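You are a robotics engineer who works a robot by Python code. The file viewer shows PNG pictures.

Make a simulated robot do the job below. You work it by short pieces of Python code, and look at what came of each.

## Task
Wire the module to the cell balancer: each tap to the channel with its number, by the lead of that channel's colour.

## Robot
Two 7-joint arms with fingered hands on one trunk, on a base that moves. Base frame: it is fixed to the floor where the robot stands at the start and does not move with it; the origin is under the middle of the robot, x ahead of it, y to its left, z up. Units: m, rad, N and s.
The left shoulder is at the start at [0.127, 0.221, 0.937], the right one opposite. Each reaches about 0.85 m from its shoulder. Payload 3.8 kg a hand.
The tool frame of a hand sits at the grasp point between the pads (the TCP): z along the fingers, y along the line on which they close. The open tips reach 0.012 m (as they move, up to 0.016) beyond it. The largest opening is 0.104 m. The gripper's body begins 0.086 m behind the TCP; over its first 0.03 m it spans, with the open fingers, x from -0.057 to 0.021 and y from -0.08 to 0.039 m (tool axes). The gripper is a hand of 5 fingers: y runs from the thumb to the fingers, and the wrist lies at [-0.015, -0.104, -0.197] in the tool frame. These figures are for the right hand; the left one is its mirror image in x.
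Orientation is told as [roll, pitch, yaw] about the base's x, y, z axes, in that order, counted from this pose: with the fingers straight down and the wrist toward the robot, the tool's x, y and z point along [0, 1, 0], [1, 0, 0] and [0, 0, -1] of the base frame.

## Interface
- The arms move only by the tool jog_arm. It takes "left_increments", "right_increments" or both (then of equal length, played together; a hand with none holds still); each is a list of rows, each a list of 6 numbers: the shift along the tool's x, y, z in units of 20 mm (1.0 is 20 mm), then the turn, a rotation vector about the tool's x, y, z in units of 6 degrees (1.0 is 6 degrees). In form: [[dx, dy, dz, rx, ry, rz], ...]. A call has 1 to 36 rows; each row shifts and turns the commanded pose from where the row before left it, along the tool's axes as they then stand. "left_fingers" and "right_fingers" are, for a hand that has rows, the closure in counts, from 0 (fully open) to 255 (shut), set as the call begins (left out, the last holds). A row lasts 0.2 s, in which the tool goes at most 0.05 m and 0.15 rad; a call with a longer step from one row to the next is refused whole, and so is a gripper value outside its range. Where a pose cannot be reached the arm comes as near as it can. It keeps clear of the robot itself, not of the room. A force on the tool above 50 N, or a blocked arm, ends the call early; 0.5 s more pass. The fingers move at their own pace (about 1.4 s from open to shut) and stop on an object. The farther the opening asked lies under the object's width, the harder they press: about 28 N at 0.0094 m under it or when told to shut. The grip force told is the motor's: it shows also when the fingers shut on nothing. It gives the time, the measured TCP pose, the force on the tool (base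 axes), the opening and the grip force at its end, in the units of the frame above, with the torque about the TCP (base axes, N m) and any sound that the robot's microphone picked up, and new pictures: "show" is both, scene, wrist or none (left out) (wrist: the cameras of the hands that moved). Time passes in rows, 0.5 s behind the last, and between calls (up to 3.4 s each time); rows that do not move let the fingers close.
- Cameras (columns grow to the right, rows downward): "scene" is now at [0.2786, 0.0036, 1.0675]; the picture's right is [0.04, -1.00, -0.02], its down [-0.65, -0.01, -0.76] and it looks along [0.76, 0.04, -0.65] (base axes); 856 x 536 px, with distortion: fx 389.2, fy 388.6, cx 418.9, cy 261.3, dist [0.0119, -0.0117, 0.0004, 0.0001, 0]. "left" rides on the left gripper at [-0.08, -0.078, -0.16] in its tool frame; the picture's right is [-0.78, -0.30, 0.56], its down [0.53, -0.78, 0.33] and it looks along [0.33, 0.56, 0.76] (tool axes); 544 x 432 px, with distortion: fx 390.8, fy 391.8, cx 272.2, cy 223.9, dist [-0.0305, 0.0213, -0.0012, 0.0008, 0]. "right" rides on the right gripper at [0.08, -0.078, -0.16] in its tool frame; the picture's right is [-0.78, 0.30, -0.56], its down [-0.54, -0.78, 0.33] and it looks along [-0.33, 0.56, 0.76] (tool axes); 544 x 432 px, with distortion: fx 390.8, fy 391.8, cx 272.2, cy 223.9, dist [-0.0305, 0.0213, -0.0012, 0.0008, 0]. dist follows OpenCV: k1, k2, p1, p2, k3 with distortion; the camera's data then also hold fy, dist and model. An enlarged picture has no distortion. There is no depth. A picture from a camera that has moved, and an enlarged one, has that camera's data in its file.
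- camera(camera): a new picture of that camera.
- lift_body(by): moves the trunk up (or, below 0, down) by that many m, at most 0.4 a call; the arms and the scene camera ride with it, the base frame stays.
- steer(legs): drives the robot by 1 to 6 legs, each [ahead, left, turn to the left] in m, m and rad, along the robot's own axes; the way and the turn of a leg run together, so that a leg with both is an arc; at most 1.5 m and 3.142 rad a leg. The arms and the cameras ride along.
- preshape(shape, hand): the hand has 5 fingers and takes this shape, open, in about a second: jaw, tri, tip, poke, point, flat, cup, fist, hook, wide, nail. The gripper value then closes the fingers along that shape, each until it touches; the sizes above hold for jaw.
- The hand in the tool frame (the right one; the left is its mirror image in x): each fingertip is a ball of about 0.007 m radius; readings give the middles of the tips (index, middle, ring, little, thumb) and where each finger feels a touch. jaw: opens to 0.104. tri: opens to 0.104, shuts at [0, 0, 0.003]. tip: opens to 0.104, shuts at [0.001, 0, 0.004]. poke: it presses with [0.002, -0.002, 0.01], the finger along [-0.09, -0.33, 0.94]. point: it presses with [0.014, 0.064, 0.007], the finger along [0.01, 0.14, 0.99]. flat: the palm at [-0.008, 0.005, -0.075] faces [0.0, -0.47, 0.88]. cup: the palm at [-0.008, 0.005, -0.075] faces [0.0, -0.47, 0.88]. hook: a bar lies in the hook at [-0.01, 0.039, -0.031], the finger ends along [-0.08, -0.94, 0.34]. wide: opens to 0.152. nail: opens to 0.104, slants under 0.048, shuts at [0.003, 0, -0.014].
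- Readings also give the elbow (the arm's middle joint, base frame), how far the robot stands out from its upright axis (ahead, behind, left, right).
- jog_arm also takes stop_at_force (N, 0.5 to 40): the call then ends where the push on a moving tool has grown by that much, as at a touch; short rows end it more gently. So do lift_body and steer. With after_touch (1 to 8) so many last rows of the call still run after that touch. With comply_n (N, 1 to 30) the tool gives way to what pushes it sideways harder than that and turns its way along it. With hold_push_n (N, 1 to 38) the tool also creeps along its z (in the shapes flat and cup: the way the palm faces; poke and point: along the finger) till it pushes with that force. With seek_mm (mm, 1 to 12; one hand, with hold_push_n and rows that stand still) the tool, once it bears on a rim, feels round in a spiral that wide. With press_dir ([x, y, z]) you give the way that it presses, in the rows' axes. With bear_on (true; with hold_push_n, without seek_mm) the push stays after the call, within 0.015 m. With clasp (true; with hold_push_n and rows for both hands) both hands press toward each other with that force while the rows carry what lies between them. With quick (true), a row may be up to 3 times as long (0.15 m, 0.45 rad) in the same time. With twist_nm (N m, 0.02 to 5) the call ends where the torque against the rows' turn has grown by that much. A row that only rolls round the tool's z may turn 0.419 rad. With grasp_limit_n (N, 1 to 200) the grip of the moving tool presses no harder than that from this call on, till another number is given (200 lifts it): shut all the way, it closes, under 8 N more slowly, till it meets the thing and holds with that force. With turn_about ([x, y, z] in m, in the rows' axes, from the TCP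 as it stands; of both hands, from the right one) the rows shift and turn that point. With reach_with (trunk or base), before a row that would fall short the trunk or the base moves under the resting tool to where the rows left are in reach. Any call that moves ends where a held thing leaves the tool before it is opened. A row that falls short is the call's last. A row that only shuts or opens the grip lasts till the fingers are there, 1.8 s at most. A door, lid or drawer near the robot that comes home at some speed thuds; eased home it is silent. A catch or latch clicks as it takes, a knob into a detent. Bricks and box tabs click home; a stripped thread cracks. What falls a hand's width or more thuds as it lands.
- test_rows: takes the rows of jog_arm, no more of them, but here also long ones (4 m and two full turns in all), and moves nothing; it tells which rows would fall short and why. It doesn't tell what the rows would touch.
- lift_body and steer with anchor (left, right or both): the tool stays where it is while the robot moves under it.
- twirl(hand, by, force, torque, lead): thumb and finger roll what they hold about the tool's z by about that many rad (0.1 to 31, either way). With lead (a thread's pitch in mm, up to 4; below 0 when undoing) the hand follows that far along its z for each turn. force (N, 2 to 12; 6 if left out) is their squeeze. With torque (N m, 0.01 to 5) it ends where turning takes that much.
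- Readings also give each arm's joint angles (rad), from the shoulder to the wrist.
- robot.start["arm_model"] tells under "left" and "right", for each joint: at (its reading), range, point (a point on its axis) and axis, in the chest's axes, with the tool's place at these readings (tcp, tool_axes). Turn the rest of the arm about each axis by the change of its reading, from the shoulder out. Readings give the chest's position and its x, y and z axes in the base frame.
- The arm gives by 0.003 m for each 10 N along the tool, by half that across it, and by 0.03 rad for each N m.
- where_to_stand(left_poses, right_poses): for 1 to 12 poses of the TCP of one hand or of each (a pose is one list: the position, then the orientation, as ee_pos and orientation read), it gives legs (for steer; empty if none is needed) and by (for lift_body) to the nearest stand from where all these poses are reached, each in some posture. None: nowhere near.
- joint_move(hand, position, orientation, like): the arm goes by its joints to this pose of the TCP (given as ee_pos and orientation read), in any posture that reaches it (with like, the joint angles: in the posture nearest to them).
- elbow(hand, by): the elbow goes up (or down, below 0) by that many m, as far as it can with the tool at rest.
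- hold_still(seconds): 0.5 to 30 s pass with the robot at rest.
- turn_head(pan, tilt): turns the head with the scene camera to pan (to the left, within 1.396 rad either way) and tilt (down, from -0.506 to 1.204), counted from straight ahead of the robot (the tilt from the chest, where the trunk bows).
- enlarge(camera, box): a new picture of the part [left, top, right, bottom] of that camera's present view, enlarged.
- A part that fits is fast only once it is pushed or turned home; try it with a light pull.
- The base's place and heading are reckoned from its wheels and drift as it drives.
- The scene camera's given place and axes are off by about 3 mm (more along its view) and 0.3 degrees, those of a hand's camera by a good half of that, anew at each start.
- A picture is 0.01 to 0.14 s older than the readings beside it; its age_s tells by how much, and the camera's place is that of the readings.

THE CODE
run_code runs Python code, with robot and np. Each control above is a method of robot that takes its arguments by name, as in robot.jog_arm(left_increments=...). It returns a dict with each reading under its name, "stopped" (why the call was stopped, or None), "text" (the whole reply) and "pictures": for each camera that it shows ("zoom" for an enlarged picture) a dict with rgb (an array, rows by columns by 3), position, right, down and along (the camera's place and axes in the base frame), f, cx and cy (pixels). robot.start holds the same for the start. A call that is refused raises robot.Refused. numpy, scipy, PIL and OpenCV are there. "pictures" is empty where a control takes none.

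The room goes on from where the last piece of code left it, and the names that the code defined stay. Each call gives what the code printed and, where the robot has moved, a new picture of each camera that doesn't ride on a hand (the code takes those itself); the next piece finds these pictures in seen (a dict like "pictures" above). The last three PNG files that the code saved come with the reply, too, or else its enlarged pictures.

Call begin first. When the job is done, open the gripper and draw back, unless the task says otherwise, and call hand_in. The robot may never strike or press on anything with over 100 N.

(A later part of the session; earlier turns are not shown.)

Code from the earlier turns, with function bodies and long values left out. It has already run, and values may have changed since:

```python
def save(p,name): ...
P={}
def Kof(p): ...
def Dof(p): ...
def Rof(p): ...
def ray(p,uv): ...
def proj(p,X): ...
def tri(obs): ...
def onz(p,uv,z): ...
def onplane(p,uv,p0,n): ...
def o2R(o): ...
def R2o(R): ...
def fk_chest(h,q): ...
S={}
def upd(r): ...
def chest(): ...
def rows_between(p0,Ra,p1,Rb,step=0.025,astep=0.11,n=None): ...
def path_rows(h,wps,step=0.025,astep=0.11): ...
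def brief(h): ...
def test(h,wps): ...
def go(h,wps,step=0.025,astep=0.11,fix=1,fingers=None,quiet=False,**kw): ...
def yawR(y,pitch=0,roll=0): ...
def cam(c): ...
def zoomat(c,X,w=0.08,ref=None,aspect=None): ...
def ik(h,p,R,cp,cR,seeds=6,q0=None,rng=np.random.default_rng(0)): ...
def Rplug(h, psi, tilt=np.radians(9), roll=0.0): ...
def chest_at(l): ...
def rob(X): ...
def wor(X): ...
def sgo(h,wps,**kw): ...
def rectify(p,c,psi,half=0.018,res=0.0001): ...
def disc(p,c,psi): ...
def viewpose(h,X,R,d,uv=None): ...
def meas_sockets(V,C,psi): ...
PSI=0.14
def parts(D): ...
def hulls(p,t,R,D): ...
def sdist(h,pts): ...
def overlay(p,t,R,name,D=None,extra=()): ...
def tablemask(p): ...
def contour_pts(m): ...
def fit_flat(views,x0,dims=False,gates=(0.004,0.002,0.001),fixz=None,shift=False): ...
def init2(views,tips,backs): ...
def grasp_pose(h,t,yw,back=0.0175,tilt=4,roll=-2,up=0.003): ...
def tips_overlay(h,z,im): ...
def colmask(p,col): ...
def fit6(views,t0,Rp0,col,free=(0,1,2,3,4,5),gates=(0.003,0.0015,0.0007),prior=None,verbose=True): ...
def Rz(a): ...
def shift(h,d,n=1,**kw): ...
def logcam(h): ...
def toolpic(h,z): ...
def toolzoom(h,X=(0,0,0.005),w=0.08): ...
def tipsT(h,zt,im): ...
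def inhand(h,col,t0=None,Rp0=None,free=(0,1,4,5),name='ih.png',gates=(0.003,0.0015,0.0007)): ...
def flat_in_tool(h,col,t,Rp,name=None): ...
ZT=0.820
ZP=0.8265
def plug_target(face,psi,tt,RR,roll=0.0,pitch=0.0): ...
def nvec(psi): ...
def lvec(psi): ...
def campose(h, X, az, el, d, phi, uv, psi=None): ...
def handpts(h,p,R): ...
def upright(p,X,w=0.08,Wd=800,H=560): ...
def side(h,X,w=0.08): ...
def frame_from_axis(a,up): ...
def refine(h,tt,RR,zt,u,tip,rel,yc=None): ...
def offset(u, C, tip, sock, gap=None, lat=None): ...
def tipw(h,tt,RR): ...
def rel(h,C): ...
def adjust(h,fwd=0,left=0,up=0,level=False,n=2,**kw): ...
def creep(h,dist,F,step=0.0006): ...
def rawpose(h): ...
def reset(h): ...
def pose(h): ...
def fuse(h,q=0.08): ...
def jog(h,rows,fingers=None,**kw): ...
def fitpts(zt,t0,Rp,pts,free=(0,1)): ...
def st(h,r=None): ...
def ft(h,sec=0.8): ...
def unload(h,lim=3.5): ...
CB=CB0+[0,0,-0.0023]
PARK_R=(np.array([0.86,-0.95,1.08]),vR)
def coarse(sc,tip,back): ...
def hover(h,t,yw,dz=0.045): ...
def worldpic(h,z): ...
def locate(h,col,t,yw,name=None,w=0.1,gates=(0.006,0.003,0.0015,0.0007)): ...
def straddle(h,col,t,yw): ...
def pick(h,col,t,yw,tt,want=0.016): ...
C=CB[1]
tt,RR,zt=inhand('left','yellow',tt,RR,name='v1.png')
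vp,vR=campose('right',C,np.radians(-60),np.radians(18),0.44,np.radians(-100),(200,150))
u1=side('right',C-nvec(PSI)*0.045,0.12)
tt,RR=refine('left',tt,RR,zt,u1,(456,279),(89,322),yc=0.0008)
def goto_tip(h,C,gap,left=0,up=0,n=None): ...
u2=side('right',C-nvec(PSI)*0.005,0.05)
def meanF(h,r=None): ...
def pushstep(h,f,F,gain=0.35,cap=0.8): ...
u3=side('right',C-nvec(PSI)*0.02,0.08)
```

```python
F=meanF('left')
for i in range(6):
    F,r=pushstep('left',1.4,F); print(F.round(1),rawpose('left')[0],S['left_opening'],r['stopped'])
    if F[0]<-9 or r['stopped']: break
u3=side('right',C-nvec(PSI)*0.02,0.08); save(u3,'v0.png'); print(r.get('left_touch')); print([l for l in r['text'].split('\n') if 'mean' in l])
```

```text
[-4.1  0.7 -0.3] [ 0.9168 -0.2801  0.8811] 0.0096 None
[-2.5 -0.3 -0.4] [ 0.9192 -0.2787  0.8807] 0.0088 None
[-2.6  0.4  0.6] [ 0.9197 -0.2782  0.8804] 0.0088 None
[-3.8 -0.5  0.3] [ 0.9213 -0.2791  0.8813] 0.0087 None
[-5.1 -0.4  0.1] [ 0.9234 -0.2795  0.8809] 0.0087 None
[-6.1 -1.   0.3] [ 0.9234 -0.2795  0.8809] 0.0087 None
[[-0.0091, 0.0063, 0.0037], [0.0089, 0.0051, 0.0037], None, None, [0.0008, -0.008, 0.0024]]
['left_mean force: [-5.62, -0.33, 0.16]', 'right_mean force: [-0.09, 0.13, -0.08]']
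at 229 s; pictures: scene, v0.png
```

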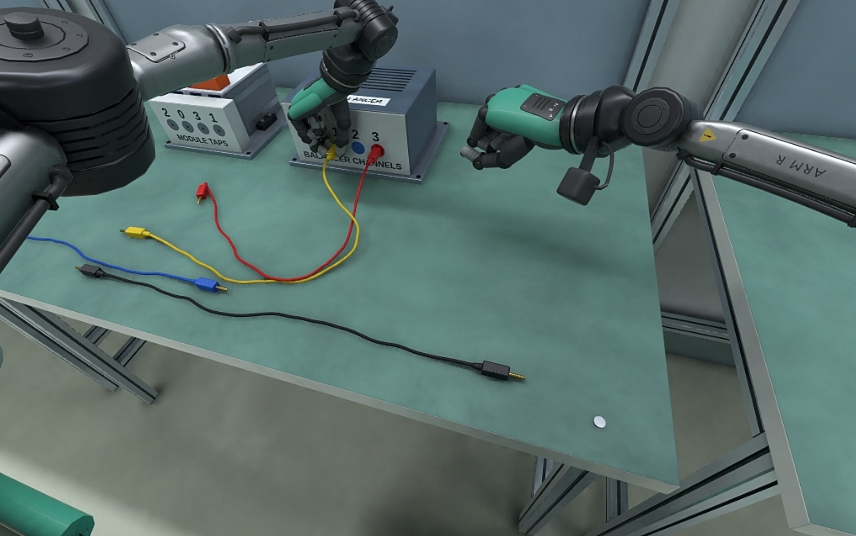

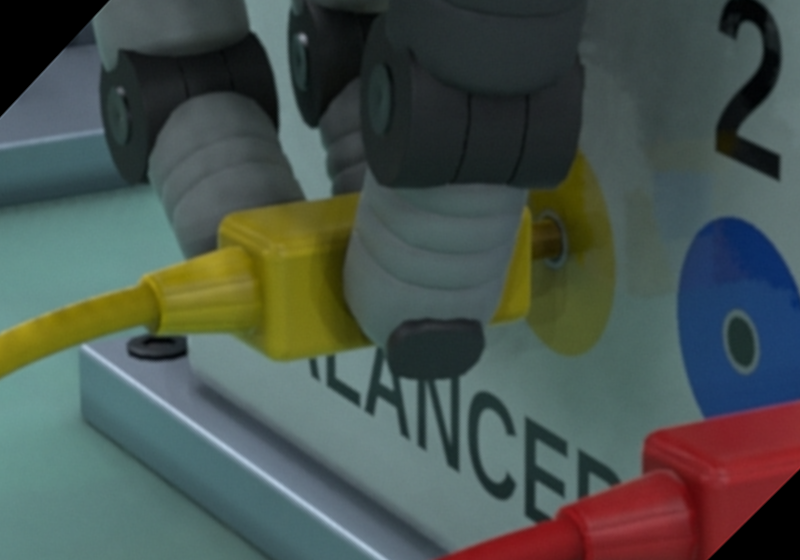

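```python
def meanF(h):
    return Rz(PSI).T@np.array(S.get(h+'_mean force') if (h+'_mean force') in S['text'] else S[h+'_wrist_force'])
def release(h,op=203,up=0.045,back=0.03):
    unload(h,2.5)
    r=jog(h,[[0]*6]*4,fingers=op); st(h,r)
    shift(h,-nvec(PSI)*0.003+[0,0,0.002],n=1)
    r=shift(h,-nvec(PSI)*0.003+[0,0,0.02],n=4,stop_at_force=4)
    if r['stopped']: st(h,r); raise RuntimeError('touch on the way up')
    shift(h,-nvec(PSI)*back+[0,0,up-0.022],n=3)
def pinch_place(h,col,face,ycen=0.001):
    upd(robot.preshape(shape='tip',hand=h)); jog(h,[[0]*6]*6,fingers=212)
    gR=Rplug(h,PSI,np.radians(10),0); gp=face-nvec(PSI)*0.0395-gR@np.array([0,0.0,0.004])
    sgo(h,[(gp+[0,0,0.018],gR)],fix=0,quiet=True)
    for k in range(2):
        z=worldpic(h,zoomat(h,face-nvec(PSI)*0.02,0.08))
        f2,R2=fit6([z],face,Rz(PSI),col,free=(0,1,5),gates=(0.003,0.0015,0.0007)); print('  moved',Rz(PSI).T@(f2-face)*1000,'yaw',np.degrees(np.arctan2(R2[1,0],R2[0,0])-PSI).round(1))
        overlay(z,f2,R2,'v%d.png'%k)
        gp=f2-R2[:,0]*0.039-gR@np.array([0,ycen,0.004])
        r=go(h,[(gp,gR)],step=0.003,fix=0,stop_at_force=3,quiet=True)
        if r['stopped']: break
    return f2
p,R=pose('left'); face=p+R@tt+[0,0,0.0003]-nvec(PSI)*0.0005; print(Rz(PSI).T@(face-C)*1000)
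release('left')
f2=pinch_place('left','yellow',face)
u3=side('right',C-nvec(PSI)*0.028,0.08); save(u3,'v2.png')
```

```text
[-6.4191  2.214   1.0157]
tcp [ 0.922  -0.2793  0.8808] F(fwd,left,up) [-0.8  0.8  0.1] open 0.0204 grip 0.1 |  
   touch None
fit6 [ 0.9371 -0.2763  0.8747] axis [0.9876 0.1569 0.    ] rms 0.163 305
  moved [-1.442  -0.7923  0.    ] yaw 1.0
fit6 [ 0.9374 -0.2771  0.8747] axis [0.9881 0.1536 0.    ] rms 0.147 315
  moved [-1.3053 -1.6126  0.    ] yaw 0.8
at 243 s; pictures: scene, v0.png, v1.png, v2.png
```

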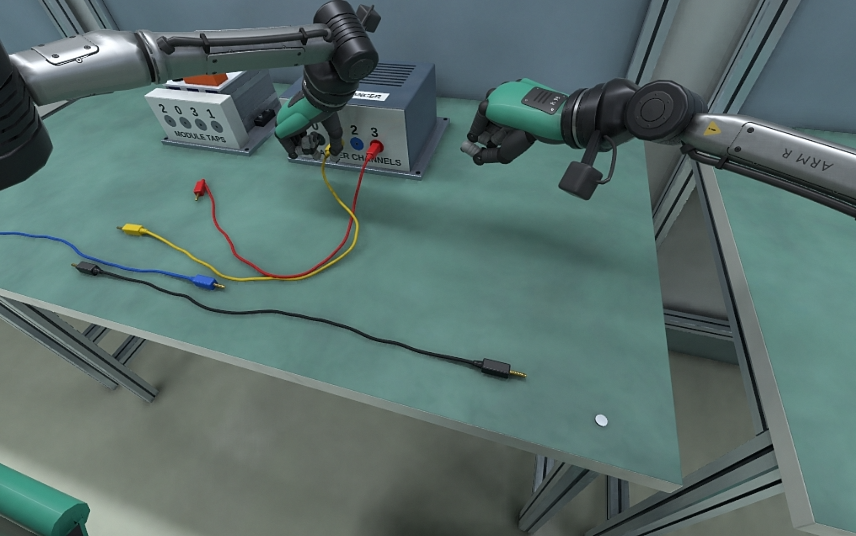

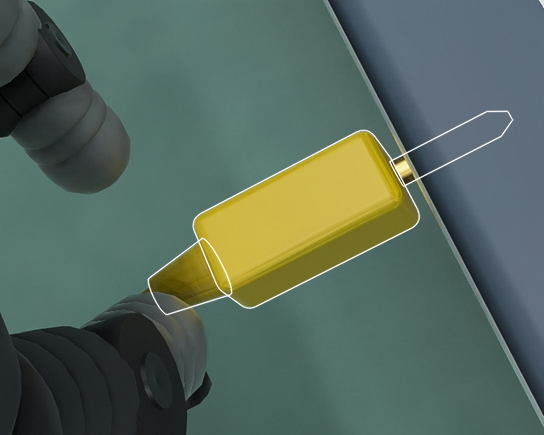

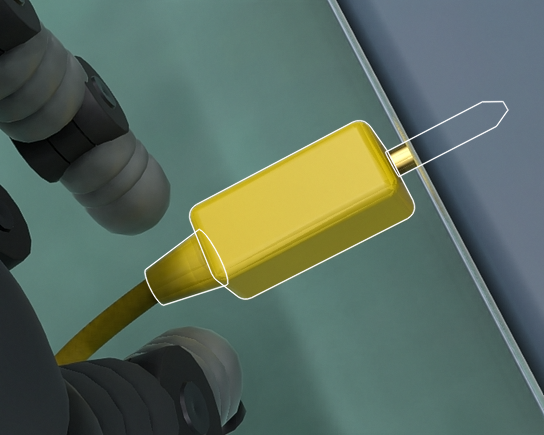

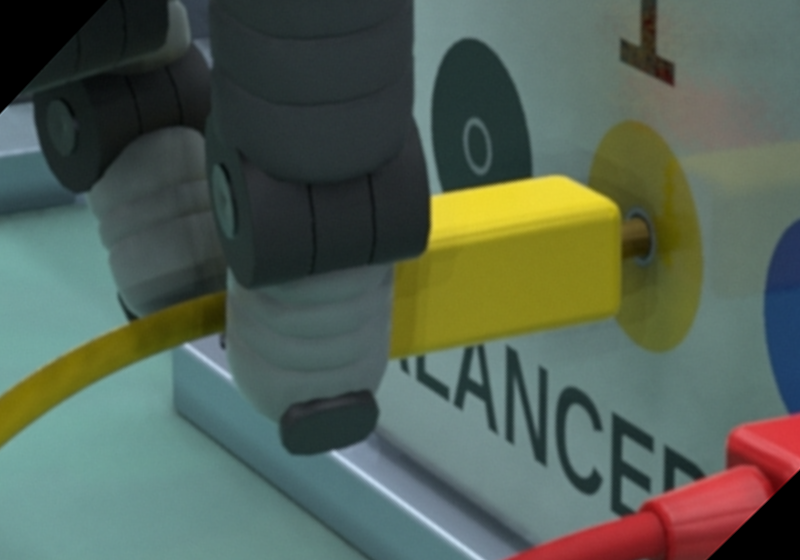

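```python
def push_home(h,Fmax=17,n=16):
    r=jog(h,[[0]*6]*6,fingers=255,grasp_limit_n=8); F=meanF(h); st(h,r); p0=rawpose(h)[0]
    hi=0
    for i in range(n):
        f=1.6 if F[0]>-9 else (1.0 if F[0]>-Fmax else 0.0)
        F,r=pushstep(h,f,F,gain=0.45,cap=1.0); print(F.round(1),(Rz(PSI).T@(rawpose(h)[0]-p0)*1000).round(1),r['stopped'] or '')
        if r['stopped']: break
        if F[0]<-Fmax+1.5 and abs(F[1])<0.8 and abs(F[2])<1.0:
            hi+=1
            if hi>=2: break
    print(r.get(h+'_touch'))
push_home('left')
u3=side('right',C-nvec(PSI)*0.015,0.07); save(u3,'v2.png')
```

```text
tcp [ 0.8984 -0.2837  0.8782] F(fwd,left,up) [-0.3  0.3  1. ] open 0.0007 grip 7.9 |  
   touch [[-0.0017, 0.0034, 0.004], None, None, None, [-0.0011, -0.0048, 0.004]]
[-2.8  0.3  0. ] [-1.1 -0.4  1. ] 
[-5.6  0.3  0.1] [ 0.6 -0.2 -0.9] 
[-7.8  0.3 -0. ] [ 1.7 -0.8  0.8] 
[-8.8  0.4  0.2] [ 3.1 -0.6  0.5] 
[-9.   0.8 -0.4] [ 3.6 -0.8  1.2] 
[-10.5   0.8   0.1] [ 4.9  0.2 -0.5] 
[-10.1   0.2   0.2] [ 4.8  0.6 -0.3] 
[-7.1  0.3  0.2] [ 7.8 -0.8 -0.1] 
[-8.  -0.1  0.1] [ 8.1 -0.5 -0.1] 
[-9.4  0.4  0.3] [ 8.5 -0.9  0.5] 
[-11.5  -0.1   1.5] [ 8.9 -0.9  0.1] 
[-13.8  -0.1   0.7] [ 9.7 -0.7  0.5] 
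[-15.   -0.4  -0.9] [ 9.9 -0.6  1. ] 
[-16.9  -1.    0.2] [10.2 -0.4  0.9] 
[-18.8   0.2   0.3] [10.5  0.4  1. ] 
[-18.5   0.1   0.1] [10.5  0.3  1. ] 
[[-0.0035, 0.0054, 0.0044], None, None, None, [0.0043, -0.0037, 0.003]]
at 272 s; pictures: scene, v2.png
```

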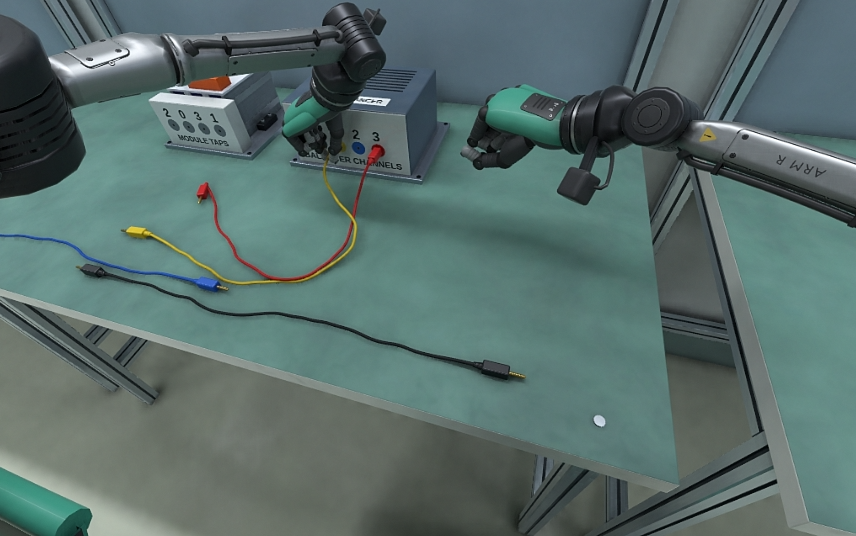

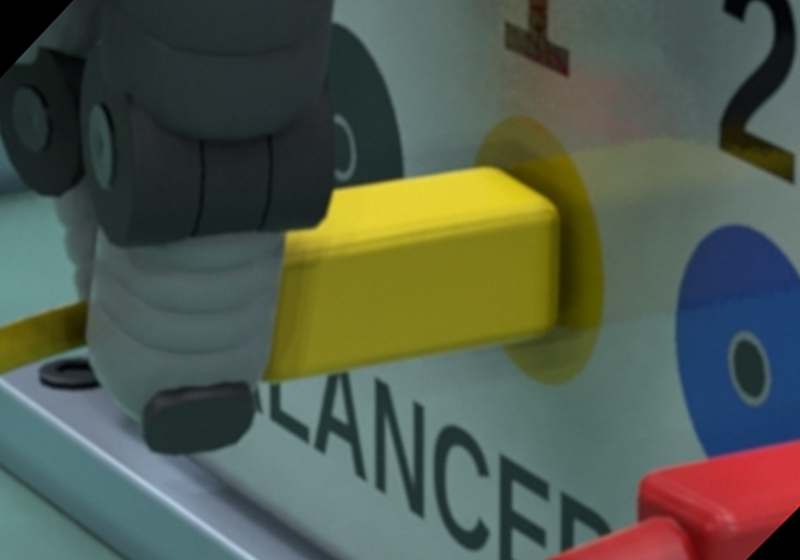

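```python
release('left',op=208,up=0.05,back=0.01)
zt,z=toolzoom('left',(-0.015,-0.02,0.05),0.16); save(z,'v0.png')
sgo('right',[PARK_R],fix=0)
p,R=pose('left')
sgo('left',[(np.array([0.80,-0.30,1.02]),yawR(1.2)),(np.array([0.70,-0.42,1.08]),yawR(0.3))],fix=0)
sc=cam('scene')
X=onz(sc,(202,192),ZP); print(X)
z=zoomat('scene',X,0.15); save(z,'v1.png')
```

```text
tcp [ 0.9051 -0.2823  0.8788] F(fwd,left,up) [ 0.4  0.8 -0.5] open 0.022 grip 0.1 |  
   touch None
right p [ 0.8607 -0.95    1.0802] o(deg) [ -9.3 -31.8  80.7] F [1.4, 0.3, 0.3] open 0.0002 grip 0.1 stop None
left p [ 0.6989 -0.4208  1.0797] o(deg) [-0.1 -0.4 17.2] F [-0.6, 0.6, -0.1] open 0.022 grip 0.0 stop None
[ 0.7871 -0.0893  0.8265]
at 287 s; pictures: scene, v0.png, v1.png
```

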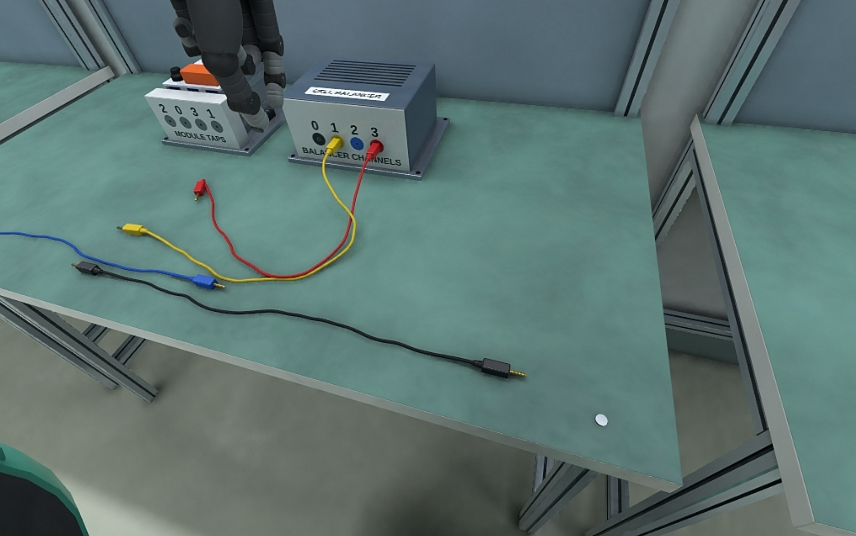

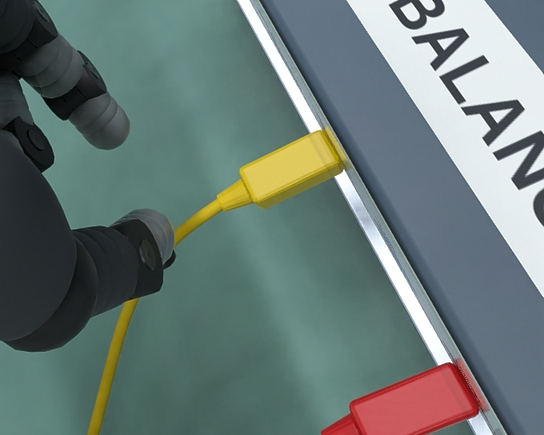

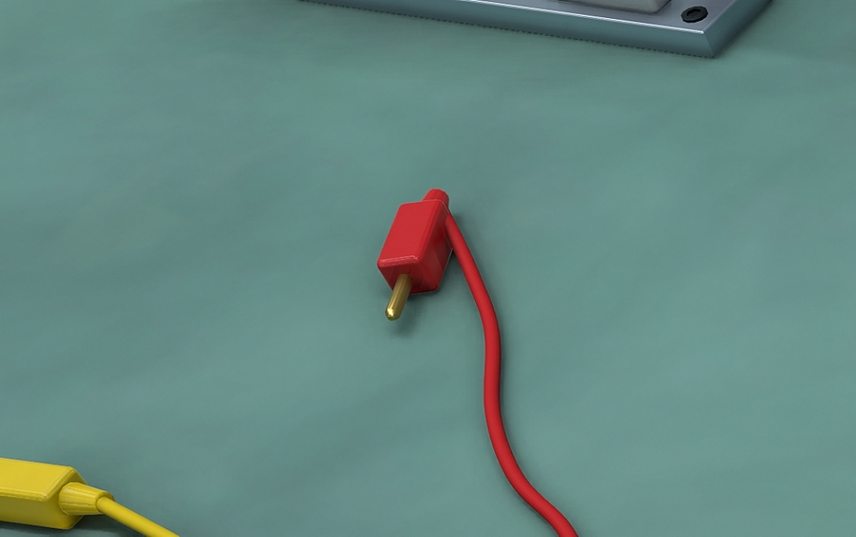

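```python
tp=viewpose('left',X,yawR(0.9,0.1),0.3,uv=(400,200)); print(tp[0])
sgo('left',[tp],fix=0)
z=zoomat('left',X,0.14); save(z,'v1.png'); P['redL1']=worldpic('left',z)
upd(robot.hold_still(seconds=5))
z=zoomat('left',X,0.14); save(z,'v2.png')
```

```text
[ 0.7003 -0.0918  0.9351]
left p [ 0.7006 -0.0915  0.9349] o(deg) [ 0.3  5.7 51.5] F [-0.3, -1.5, -0.4] open 0.022 grip 0.1 stop None
at 297 s; pictures: scene, v1.png, v2.png
```

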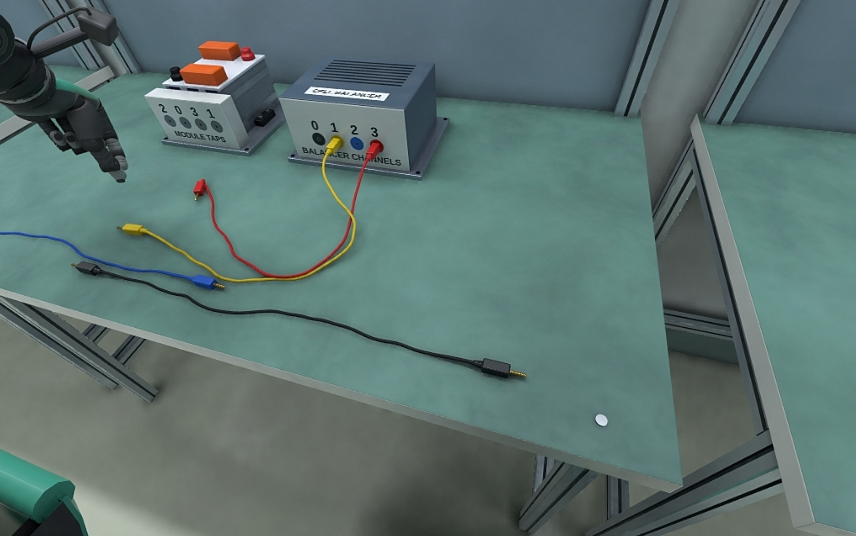

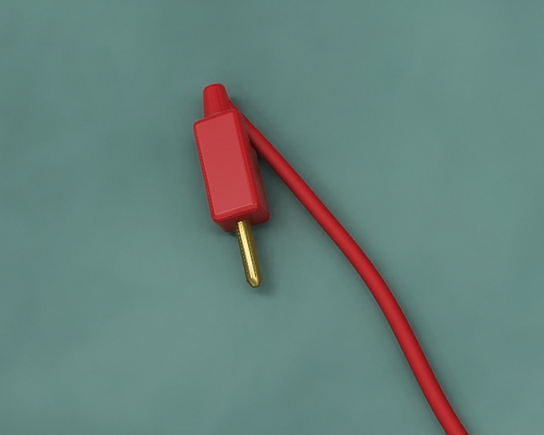

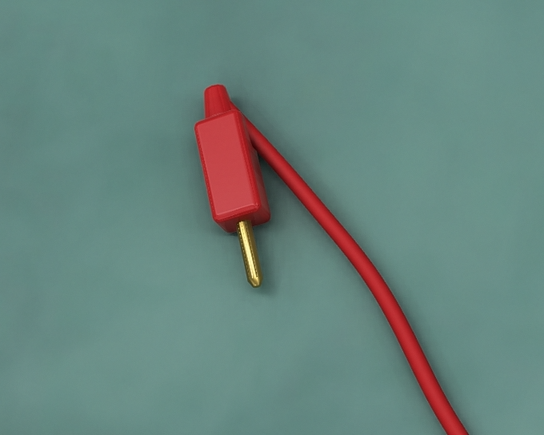

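```python
z=P['redL1']
t,yw=coarse(z,(256,287),(213,88)); t,R1=fit6([z],t,Rz(yw),'red',free=(0,1,5)); yw=np.arctan2(R1[1,0],R1[0,0]); print(t,np.degrees(yw))
overlay(z,t,R1,'v1.png')
cab=np.array([onz(z,uv,ZT+0.003) for uv in [(245,122),(300,190),(350,245),(400,330),(455,430)]])
print((cab-t)@R1*1000)
```

```text
fit6 [ 0.7831 -0.0823  0.8265] axis [-0.8363 -0.5483  0.    ] rms 0.179 207
[ 0.7831 -0.0823  0.8265] -146.75249173747946
[[-28.925    5.6385  -3.5   ]
 [ -5.412   15.4109  -3.5   ]
 [ 12.5512  23.9774  -3.5   ]
 [ 36.4661  30.2832  -3.5   ]
 [ 62.0528  36.2969  -3.5   ]]
at 297 s; pictures: v1.png
```

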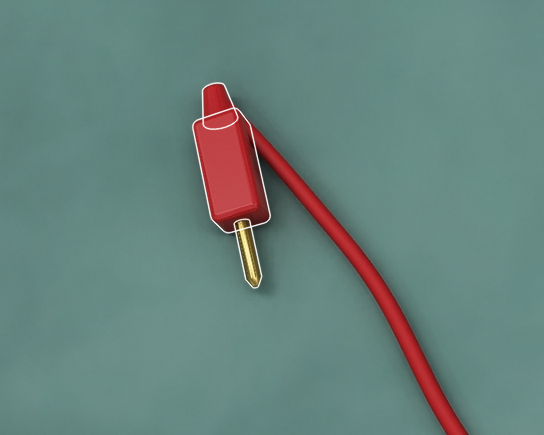

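```python
r=upd(robot.preshape(shape='poke',hand='left')); print(S['left_fingertips'])
ft0=np.array(S['left_fingertips'][0]); 
pR=yawR(0.5)
def fpose(Xf,z): return np.r_[(np.array(Xf)-pR@ft0)[:2],z],pR
F0=t+R1@np.array([0.011,0.0115,0])
sgo('left',[fpose(F0,0.88),fpose(F0,0.848)],fix=0)
z=worldpic('left',zoomat('left',t,0.12)); t,R1=fit6([z],t,R1,'red',free=(0,1,5)); overlay(z,t,R1,'v0.png')
F0=t+R1@np.array([0.011,0.0115,0])
go('left',[fpose(F0,0.845)],fix=0)
r=go('left',[fpose(F0,0.828)],fix=0,step=0.001,stop_at_force=2); print(r.get('left_touch'))
shift('left',[0,0,0.0015])
z=worldpic('left',zoomat('left',t,0.12)); save(z,'v1.png')
```

```text
[[-0.0004, 0.0119, 0.0057], [0.0085, -0.0042, -0.0413], [0.0255, -0.0067, -0.0493], [0.038, -0.008, -0.0571], [-0.0359, 0.0395, -0.0309]]
left p [ 0.7693 -0.1028  0.8481] o(deg) [ 0.1 -0.1 28.8] F [0.1, -0.7, 0.6] open 0.0 grip 0.0 stop None
fit6 [ 0.7828 -0.0905  0.8265] axis [-0.7416 -0.6708  0.    ] rms 0.278 23
left p [ 0.772  -0.1117  0.8455] o(deg) [ 0.1 -0.1 28.8] F [-0.7, 0.4, -0.1] open 0.0 grip 0.0 stop None
STOPPED stopped in row 18 (left hand): the force on the tool changed by as much as was asked; the commanded pose now lies on the row's line, as far along as the tool got
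left p [ 0.7745 -0.1131  0.8286] o(deg) [ 0.1 -0.1 28.8] F [0.2, 0.2, 2.6] open 0.0 grip 0.1 stop stopped in row 18 (left hand): the force on the tool changed by as much as was asked; the commanded pose now lies on the row's line, as far along as the tool got
[[-0.0066, -0.005, 0.0078], None, None, None, None]
at 306 s; pictures: scene, v0.png, v1.png
```

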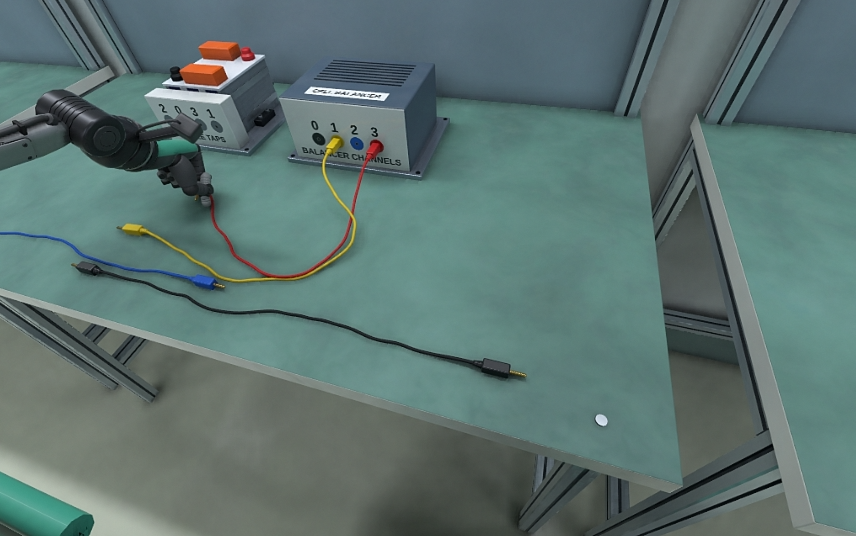

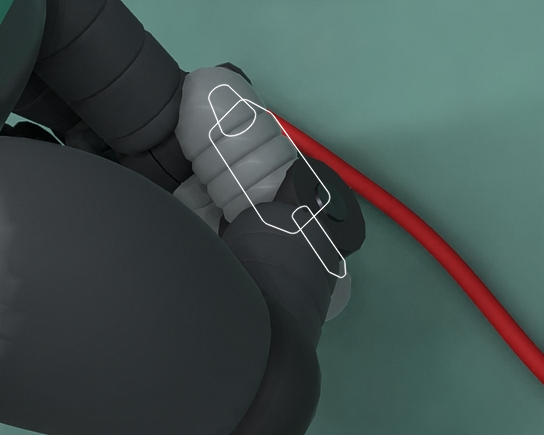

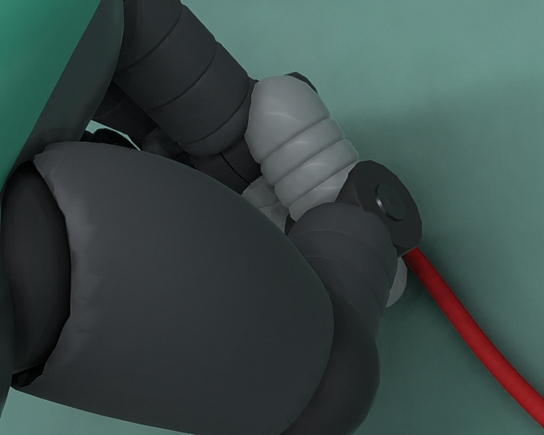

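```python
t=np.array([0.7831,-0.0823,0.8265]); R1=Rz(np.radians(-146.75))
print(S['left_fingertips']); p,R=pose('left'); Xf=p+R@np.array(S['left_fingertips'][0]); print(Xf,(Xf-t)@R1*1000)
z=zoomat('scene',t,0.12); save(z,'v1.png')
```

```text
[[-0.0042, -0.0079, 0.0], [0.009, -0.0036, -0.0467], [0.0244, -0.0064, -0.0547], [0.0364, -0.0085, -0.0614], [-0.0158, 0.0088, -0.0389]]
[ 0.7692 -0.1204  0.8301] [32.5279 24.285   3.6088]
at 306 s; pictures: v1.png
```

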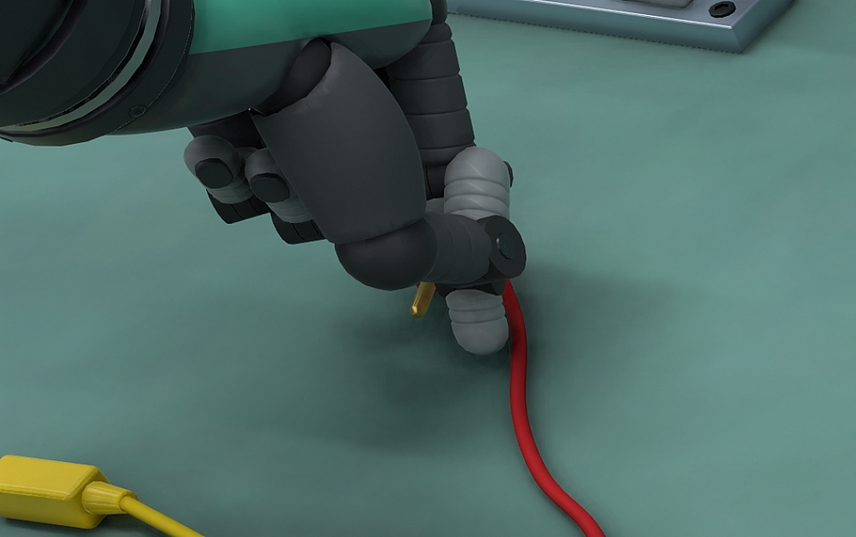

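```python
ft0=np.array([-0.0042,-0.0079,0.0]); zf=pose('left')[0][2]
def arc(t,R1,a0,a1,n=8,loc=(0.010,0.0105),cen=-0.024):
    Cc=t+R1@np.array([cen,0,0]); v=R1@np.array([loc[0]-cen,loc[1],0])
    return [fpose(Cc+Rz(-np.radians(a))@v,zf) for a in np.linspace(a0,a1,n)]
r=go('left',arc(t,R1,0,50),fix=0,step=0.003,stop_at_force=4)
z=zoomat('scene',t,0.14); save(z,'v1.png')
```

```text
left p [ 0.7725 -0.0617  0.8297] o(deg) [ 0.1 -0.1 28.9] F [0.0, -0.9, -0.3] open 0.0 grip 0.0 stop None
at 311 s; pictures: scene, v1.png
```

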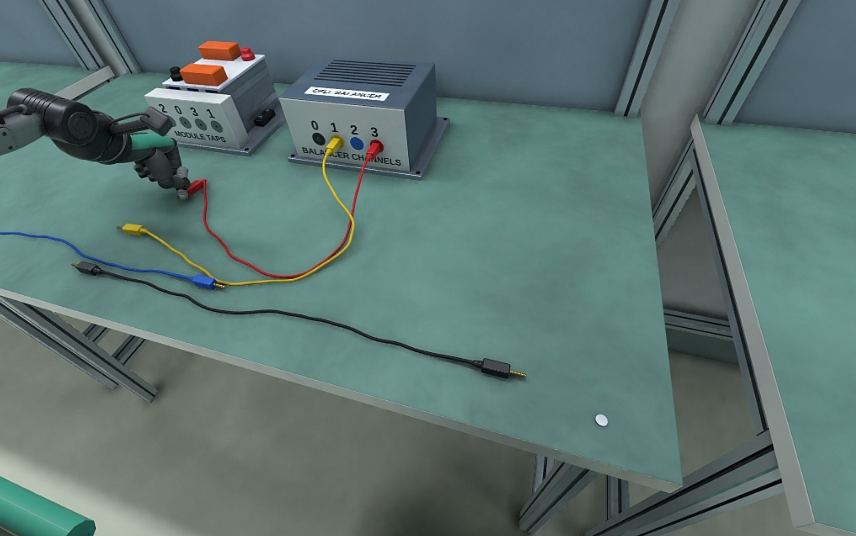

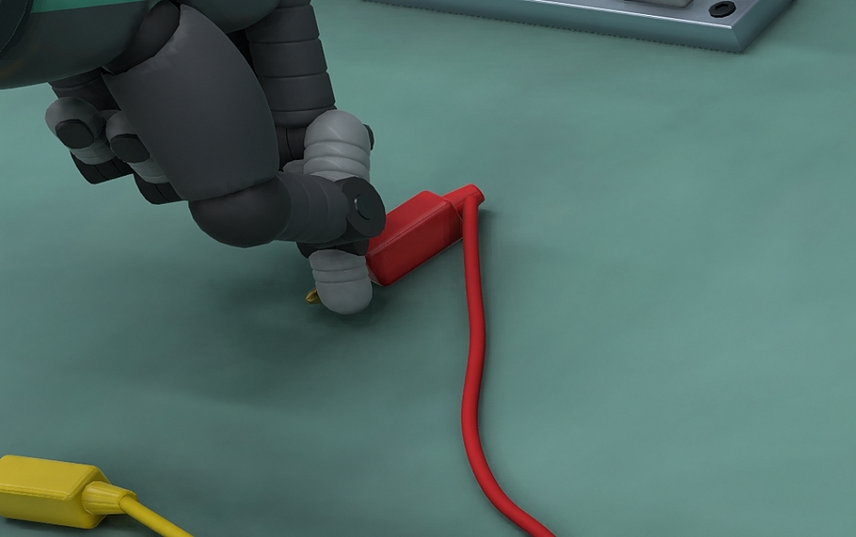

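```python
ta,ya=coarse(z,(307,298),(479,192)); print(ta,np.degrees(ya))
Hh=onz(z,(479,192),ZP); p,R=pose('left'); Xf=p+R@ft0; v=Xf-Hh; v[2]=0; print(Hh,np.linalg.norm(v))
off=np.array([0.005,-0.001,0])
Hc=Hh+off+Rz(ya)@[0.005,0,0]; v=Xf-Hc
r=go('left',[fpose(Hc+Rz(-np.radians(a))@v,zf) for a in np.linspace(5,50,8)],fix=0,step=0.003,stop_at_force=4)
z=zoomat('scene',t+[0.02,0.02,0],0.14); save(z,'v1.png')
```

```text
[ 0.7777 -0.0627  0.8265] 170.2306840297929
[ 0.8161 -0.0693  0.8265] 0.0484867078637904
left p [ 0.7897 -0.0249  0.83  ] o(deg) [ 0.1 -0.1 28.8] F [-0.3, -0.2, 1.0] open 0.0 grip 0.1 stop None
at 315 s; pictures: scene, v1.png
```

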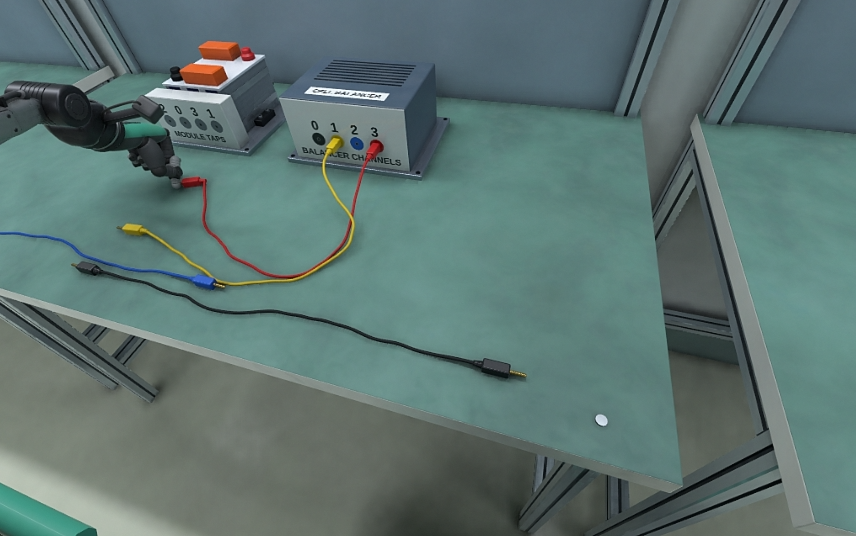

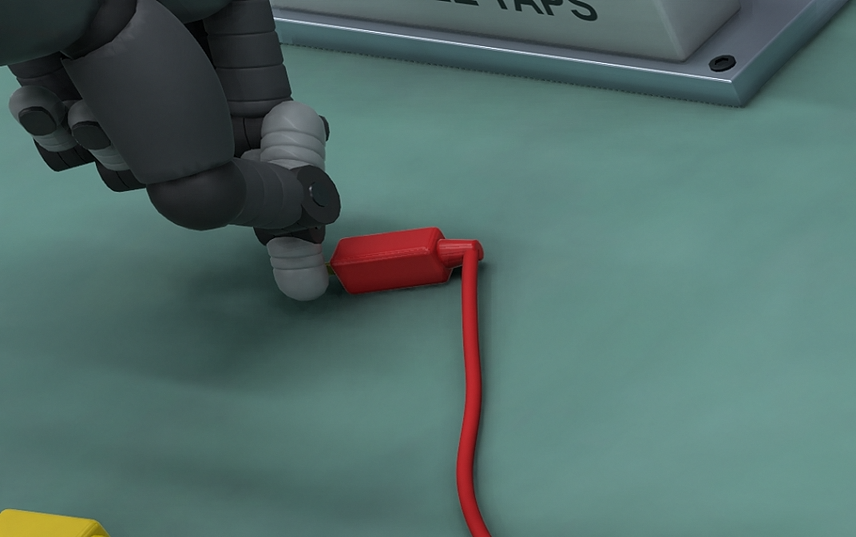

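```python
p,R=pose('left'); Xf=p+R@ft0; Hc=onz(z,(472,250),ZP)+off; v=Xf-Hc; v[2]=0; print(Hc,np.linalg.norm(v)); v*=0.0475/np.linalg.norm(v)
r=go('left',[fpose(Hc+Rz(-np.radians(a))@v,zf) for a in np.linspace(3,45,8)],fix=0,step=0.003,stop_at_force=4)
shift('left',[-0.004,0,0],n=1); shift('left',[-0.02,0,0.08],n=5)
sgo('left',[(np.array([0.70,-0.35,1.08]),yawR(0.3))],fix=0)
z=zoomat('scene',t+[0.02,0.02,0],0.2); save(z,'v1.png')
```

```text
[ 0.8189 -0.0697  0.8265] 0.05059059061295391
left p [ 0.8257 -0.0146  0.8299] o(deg) [-0.1  0.1 28.4] F [0.1, 0.2, -0.5] open 0.0 grip 0.0 stop None
left p [ 0.6995 -0.3499  1.0813] o(deg) [ 0.1  0.3 17.6] F [0.6, -0.4, -0.3] open 0.0 grip 0.0 stop None
at 325 s; pictures: scene, v1.png
```

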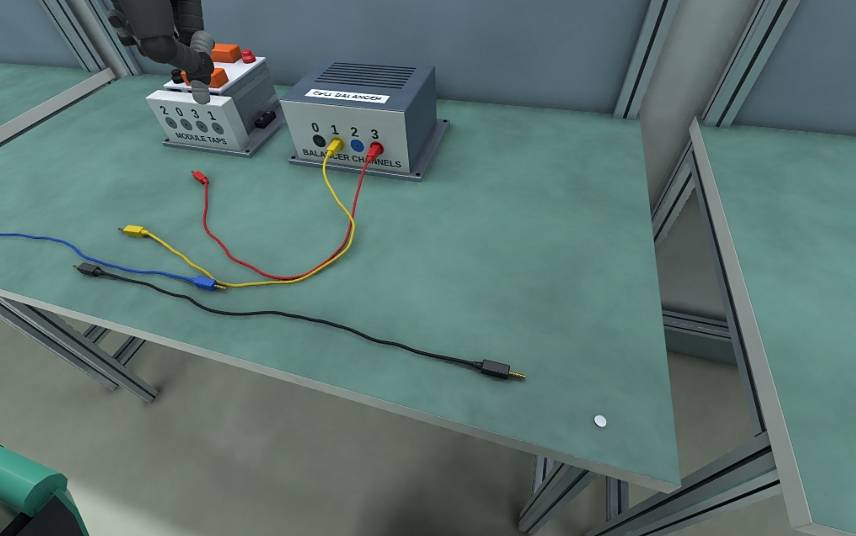

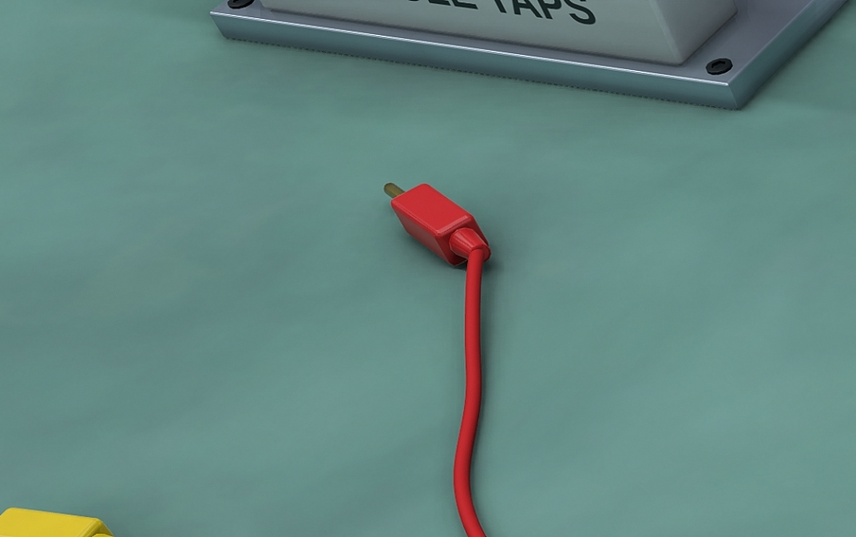

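```python
SITE_R=dict(base=S['robot x, y, heading'],CB=CB.copy(),PSI=PSI)
sgo('right',[(np.array([0.80,-0.98,1.12]),vR)],fix=0)
r=upd(robot.steer(legs=[[-0.05,0,0],[0,0.96,0]])); print(r['stopped'],S['robot x, y, heading'],S['stands out'])
reset('left');reset('right')
r=upd(robot.turn_head(pan=-0.1,tilt=0.8)); P['d2']=r['pictures']['scene']
```

```text
right p [ 0.8003 -0.9795  1.1202] o(deg) [ -9.6 -31.7  80.8] F [-0.2, 0.2, 0.4] open 0.0002 grip 0.1 stop None
None [0.1257, 0.2262, 0.156] [0.489, 0.354, 0.576, 0.57]
at 334 s; pictures: scene
```

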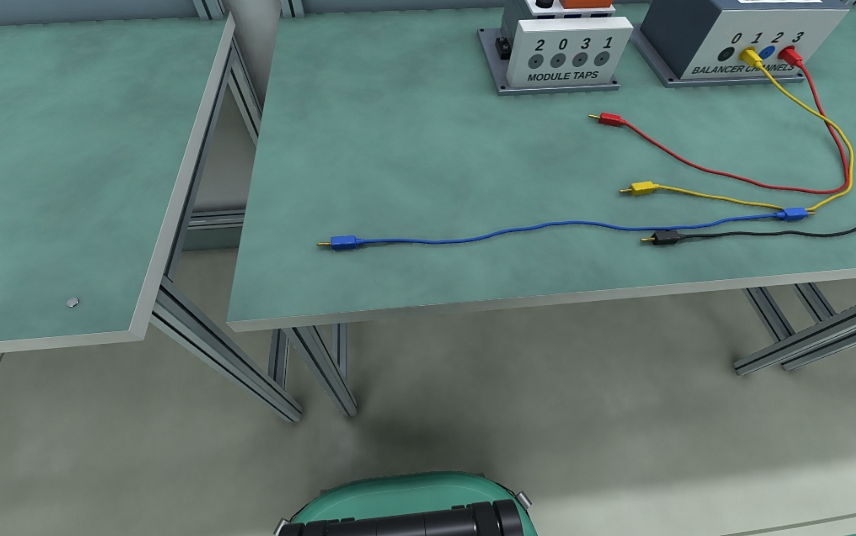

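```python
p=P['d2']
for n,uv,z in [('leg',(351,416),0),('leg2',(296,421),0),('edgeL',(228,322),0.82),('edgeR',(850,270),0.82),('t2',(535,61),0.874),('t1',(602,59),0.874),('base',(440,471),0.25),('blue',(344,243),ZP),('red',(612,119),ZP),('yel',(643,189),ZP)]:
    print(n,rob(onz(p,uv,z)))
```

```text
leg [0.4175 0.1433 0.    ]
leg2 [0.4198 0.3023 0.    ]
edgeL [0.3575 0.1732 0.82  ]
edgeR [ 0.3563 -0.5656  0.82  ]
t2 [ 0.737 -0.256  0.874]
t1 [ 0.7351 -0.3644  0.874 ]
base [ 0.2321 -0.0796  0.25  ]
blue [0.4469 0.0478 0.8265]
red [ 0.6492 -0.3697  0.8265]
yel [ 0.5014 -0.357   0.8265]
at 334 s; pictures: none, as the robot has not moved
```

```python
r=upd(robot.steer(legs=[[0.05,0,0]])); print(r['stopped'],S['robot x, y, heading'])
reset('left');reset('right')
r=upd(robot.turn_head(pan=-0.35,tilt=0.6)); sc=r['pictures']['scene']
th=S['robot x, y, heading'][2]; PSI=th
T0=np.array([wor(np.array([0.687,-0.256-0.036*i,0.874])) for i in range(4)]); print(T0)
z=zoomat('scene',T0.mean(0),0.2); P['mod1']=z; save(z,'v0.png')
cc=T0.mean(0)
cands=[viewpose('right',cc,yawR(th+yw,pt),d) for yw,pt,d in [(-0.76,0,0.33),(-0.2,0.0,0.33),(0.35,-0.2,0.35)]]
for p,R in cands: print(p,rob(p),np.degrees(R2o(R)))
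brief('right'); print(S['right_joint angles'])
print(test('right',[(cands[2][0]+[-0.03,0,0.08],cands[2][1]),cands[2],cands[1],cands[0]]))
```

```text
None [0.1788, 0.2357, 0.151]
[[ 0.8964  0.086   0.874 ]
 [ 0.9018  0.0504  0.874 ]
 [ 0.9072  0.0148  0.874 ]
 [ 0.9126 -0.0208  0.874 ]]
[0.7654 0.024  0.9856] [ 0.5482 -0.2975  0.9856] [  0.       0.     -34.8931]
[ 0.7912 -0.0486  0.9856] [ 0.5628 -0.3732  0.9856] [ 0.      0.     -2.8075]
[ 0.8204 -0.1127  0.9756] [ 0.582  -0.4409  0.9756] [  0.     -11.4592  28.7052]
right p [ 0.6707 -0.0159  1.1207] o(deg) [ -9.4 -31.7  81. ] F [0.3, 1.1, 0.2] open 0.0002 grip 0.1 stop None
[1.578, 1.669, -0.998, 1.782, -0.48, 1.208, 2.011]
right hand would fall short: row 13, 14, 15, 16, 17 (row 13: joint 5, 7 at its end (1 is at the shoulder); short by 0.014 m and 0.122 rad; another posture of the arm reaches the last pose; with reach_with the robot looks for a place from which the rows are in reach)
right fingertips at the last pose, as now bent (base frame): [[0.763, 0.032, 1.044], [0.753, 0.021, 1.043], [0.743, 0.011, 1.048], [0.735, 0.0, 1.053], [0.79, 0.03, 1.005]]
at 337 s; pictures: scene, v0.png
```

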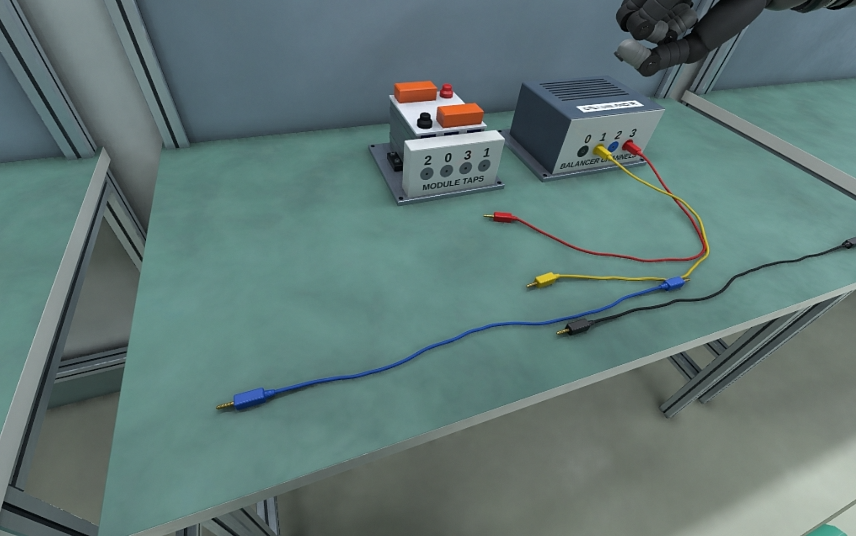

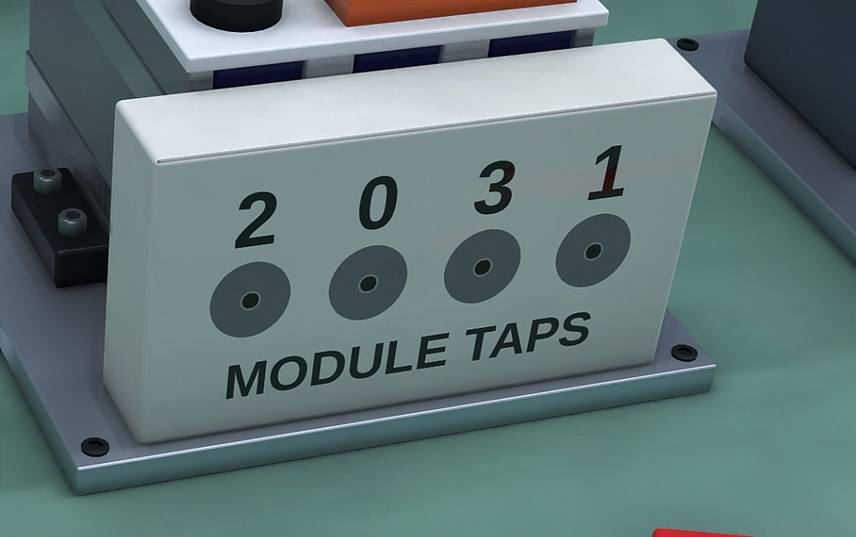

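```python
def jmove(h,p,R,like):
    cp,cR=chest(); sc_,q=ik(h,np.array(p),R,cp,cR,1,q0=like); print('ik',round(sc_,2),q.round(2))
    r=upd(robot.joint_move(hand=h,position=[float(x) for x in p],orientation=[float(x) for x in R2o(R)],like=[float(x) for x in q])); reset(h); brief(h); print(S[h+'_joint angles'],S[h+'_elbow']); return r
jmove('right',[0.70,-0.06,1.10],yawR(th),[1.9,0.6,-1.5,1.5,0.9,-1.5,1.3])
upd(robot.preshape(shape='tri',hand='right')); jog('right',[[0]*6]*6,fingers=195)
V=[]
for i in [2,1,0]:
    sgo('right',[cands[i]],fix=0); jog('right',[[0]*6]*2)
    z=worldpic('right',zoomat('right',cc,0.18)); V.append(z); save(z,'v%d.png'%len(V))
T1=meas_sockets(V,T0,th)
T2=meas_sockets(V+[P['mod1']],T1,th)
```

```text
ik 0.44 [ 1.85  1.47 -1.03  1.96  1.51 -1.57  0.47]
right p [ 0.7001 -0.0595  1.0971] o(deg) [0.  0.2 8.6] F [0.0, -0.8, -1.7] open 0.0002 grip 0.0 stop None
[1.583, 1.45, -0.756, 1.958, 1.485, -1.595, 0.471] [0.38, -0.2484, 1.1064]
right p [ 0.8202 -0.1132  0.9772] o(deg) [  0.  -11.5  28.9] F [0.6, 0.1, 0.7] open 0.0236 grip 0.1 stop None
right p [ 0.7917 -0.0483  0.9855] o(deg) [-0.1 -0.4 -3. ] F [0.4, 0.1, -0.8] open 0.0236 grip 0.0 stop None
right p [0.765  0.025  0.9854] o(deg) [  0.3   0.1 -34.9] F [1.5, 0.6, -0.1] open 0.0236 grip 0.0 stop None
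[0.8966 0.086  0.8732] [0.5586 0.2592 0.6539] [11.9255 11.9361 11.8198]
[0.9024 0.0505 0.8733] [0.6146 0.177  0.6801] [11.9109 11.9021 11.7591]
[0.9081 0.0149 0.8734] [0.6988 0.094  0.7377] [11.8722 11.8468 11.6959]
[ 0.9139 -0.0206  0.8736] [0.7598 0.0473 0.7996] [11.8324 11.7992 11.6368]
psi 0.161084969756877 pitch 0.03599294327747376
[0.8971 0.0863 0.8723] [0.4635 0.1225 0.9197 0.4674] [11.937  11.9433 11.8485 12.0085]
[0.9029 0.0507 0.8723] [0.5269 0.0845 0.9953 0.5608] [11.9326 11.9294 11.8121 12.0121]
[0.9087 0.015  0.8723] [0.5996 0.1548 1.0543 0.6744] [11.9127 11.9081 11.7763 12.009 ]
[ 0.9146 -0.0206  0.8723] [0.6684 0.2157 1.1725 0.7963] [11.9028 11.8907 11.7411 12.015 ]
psi 0.16191908396579605 pitch 0.03611578411469645
at 353 s; pictures: scene, v1.png, v2.png, v3.png
```

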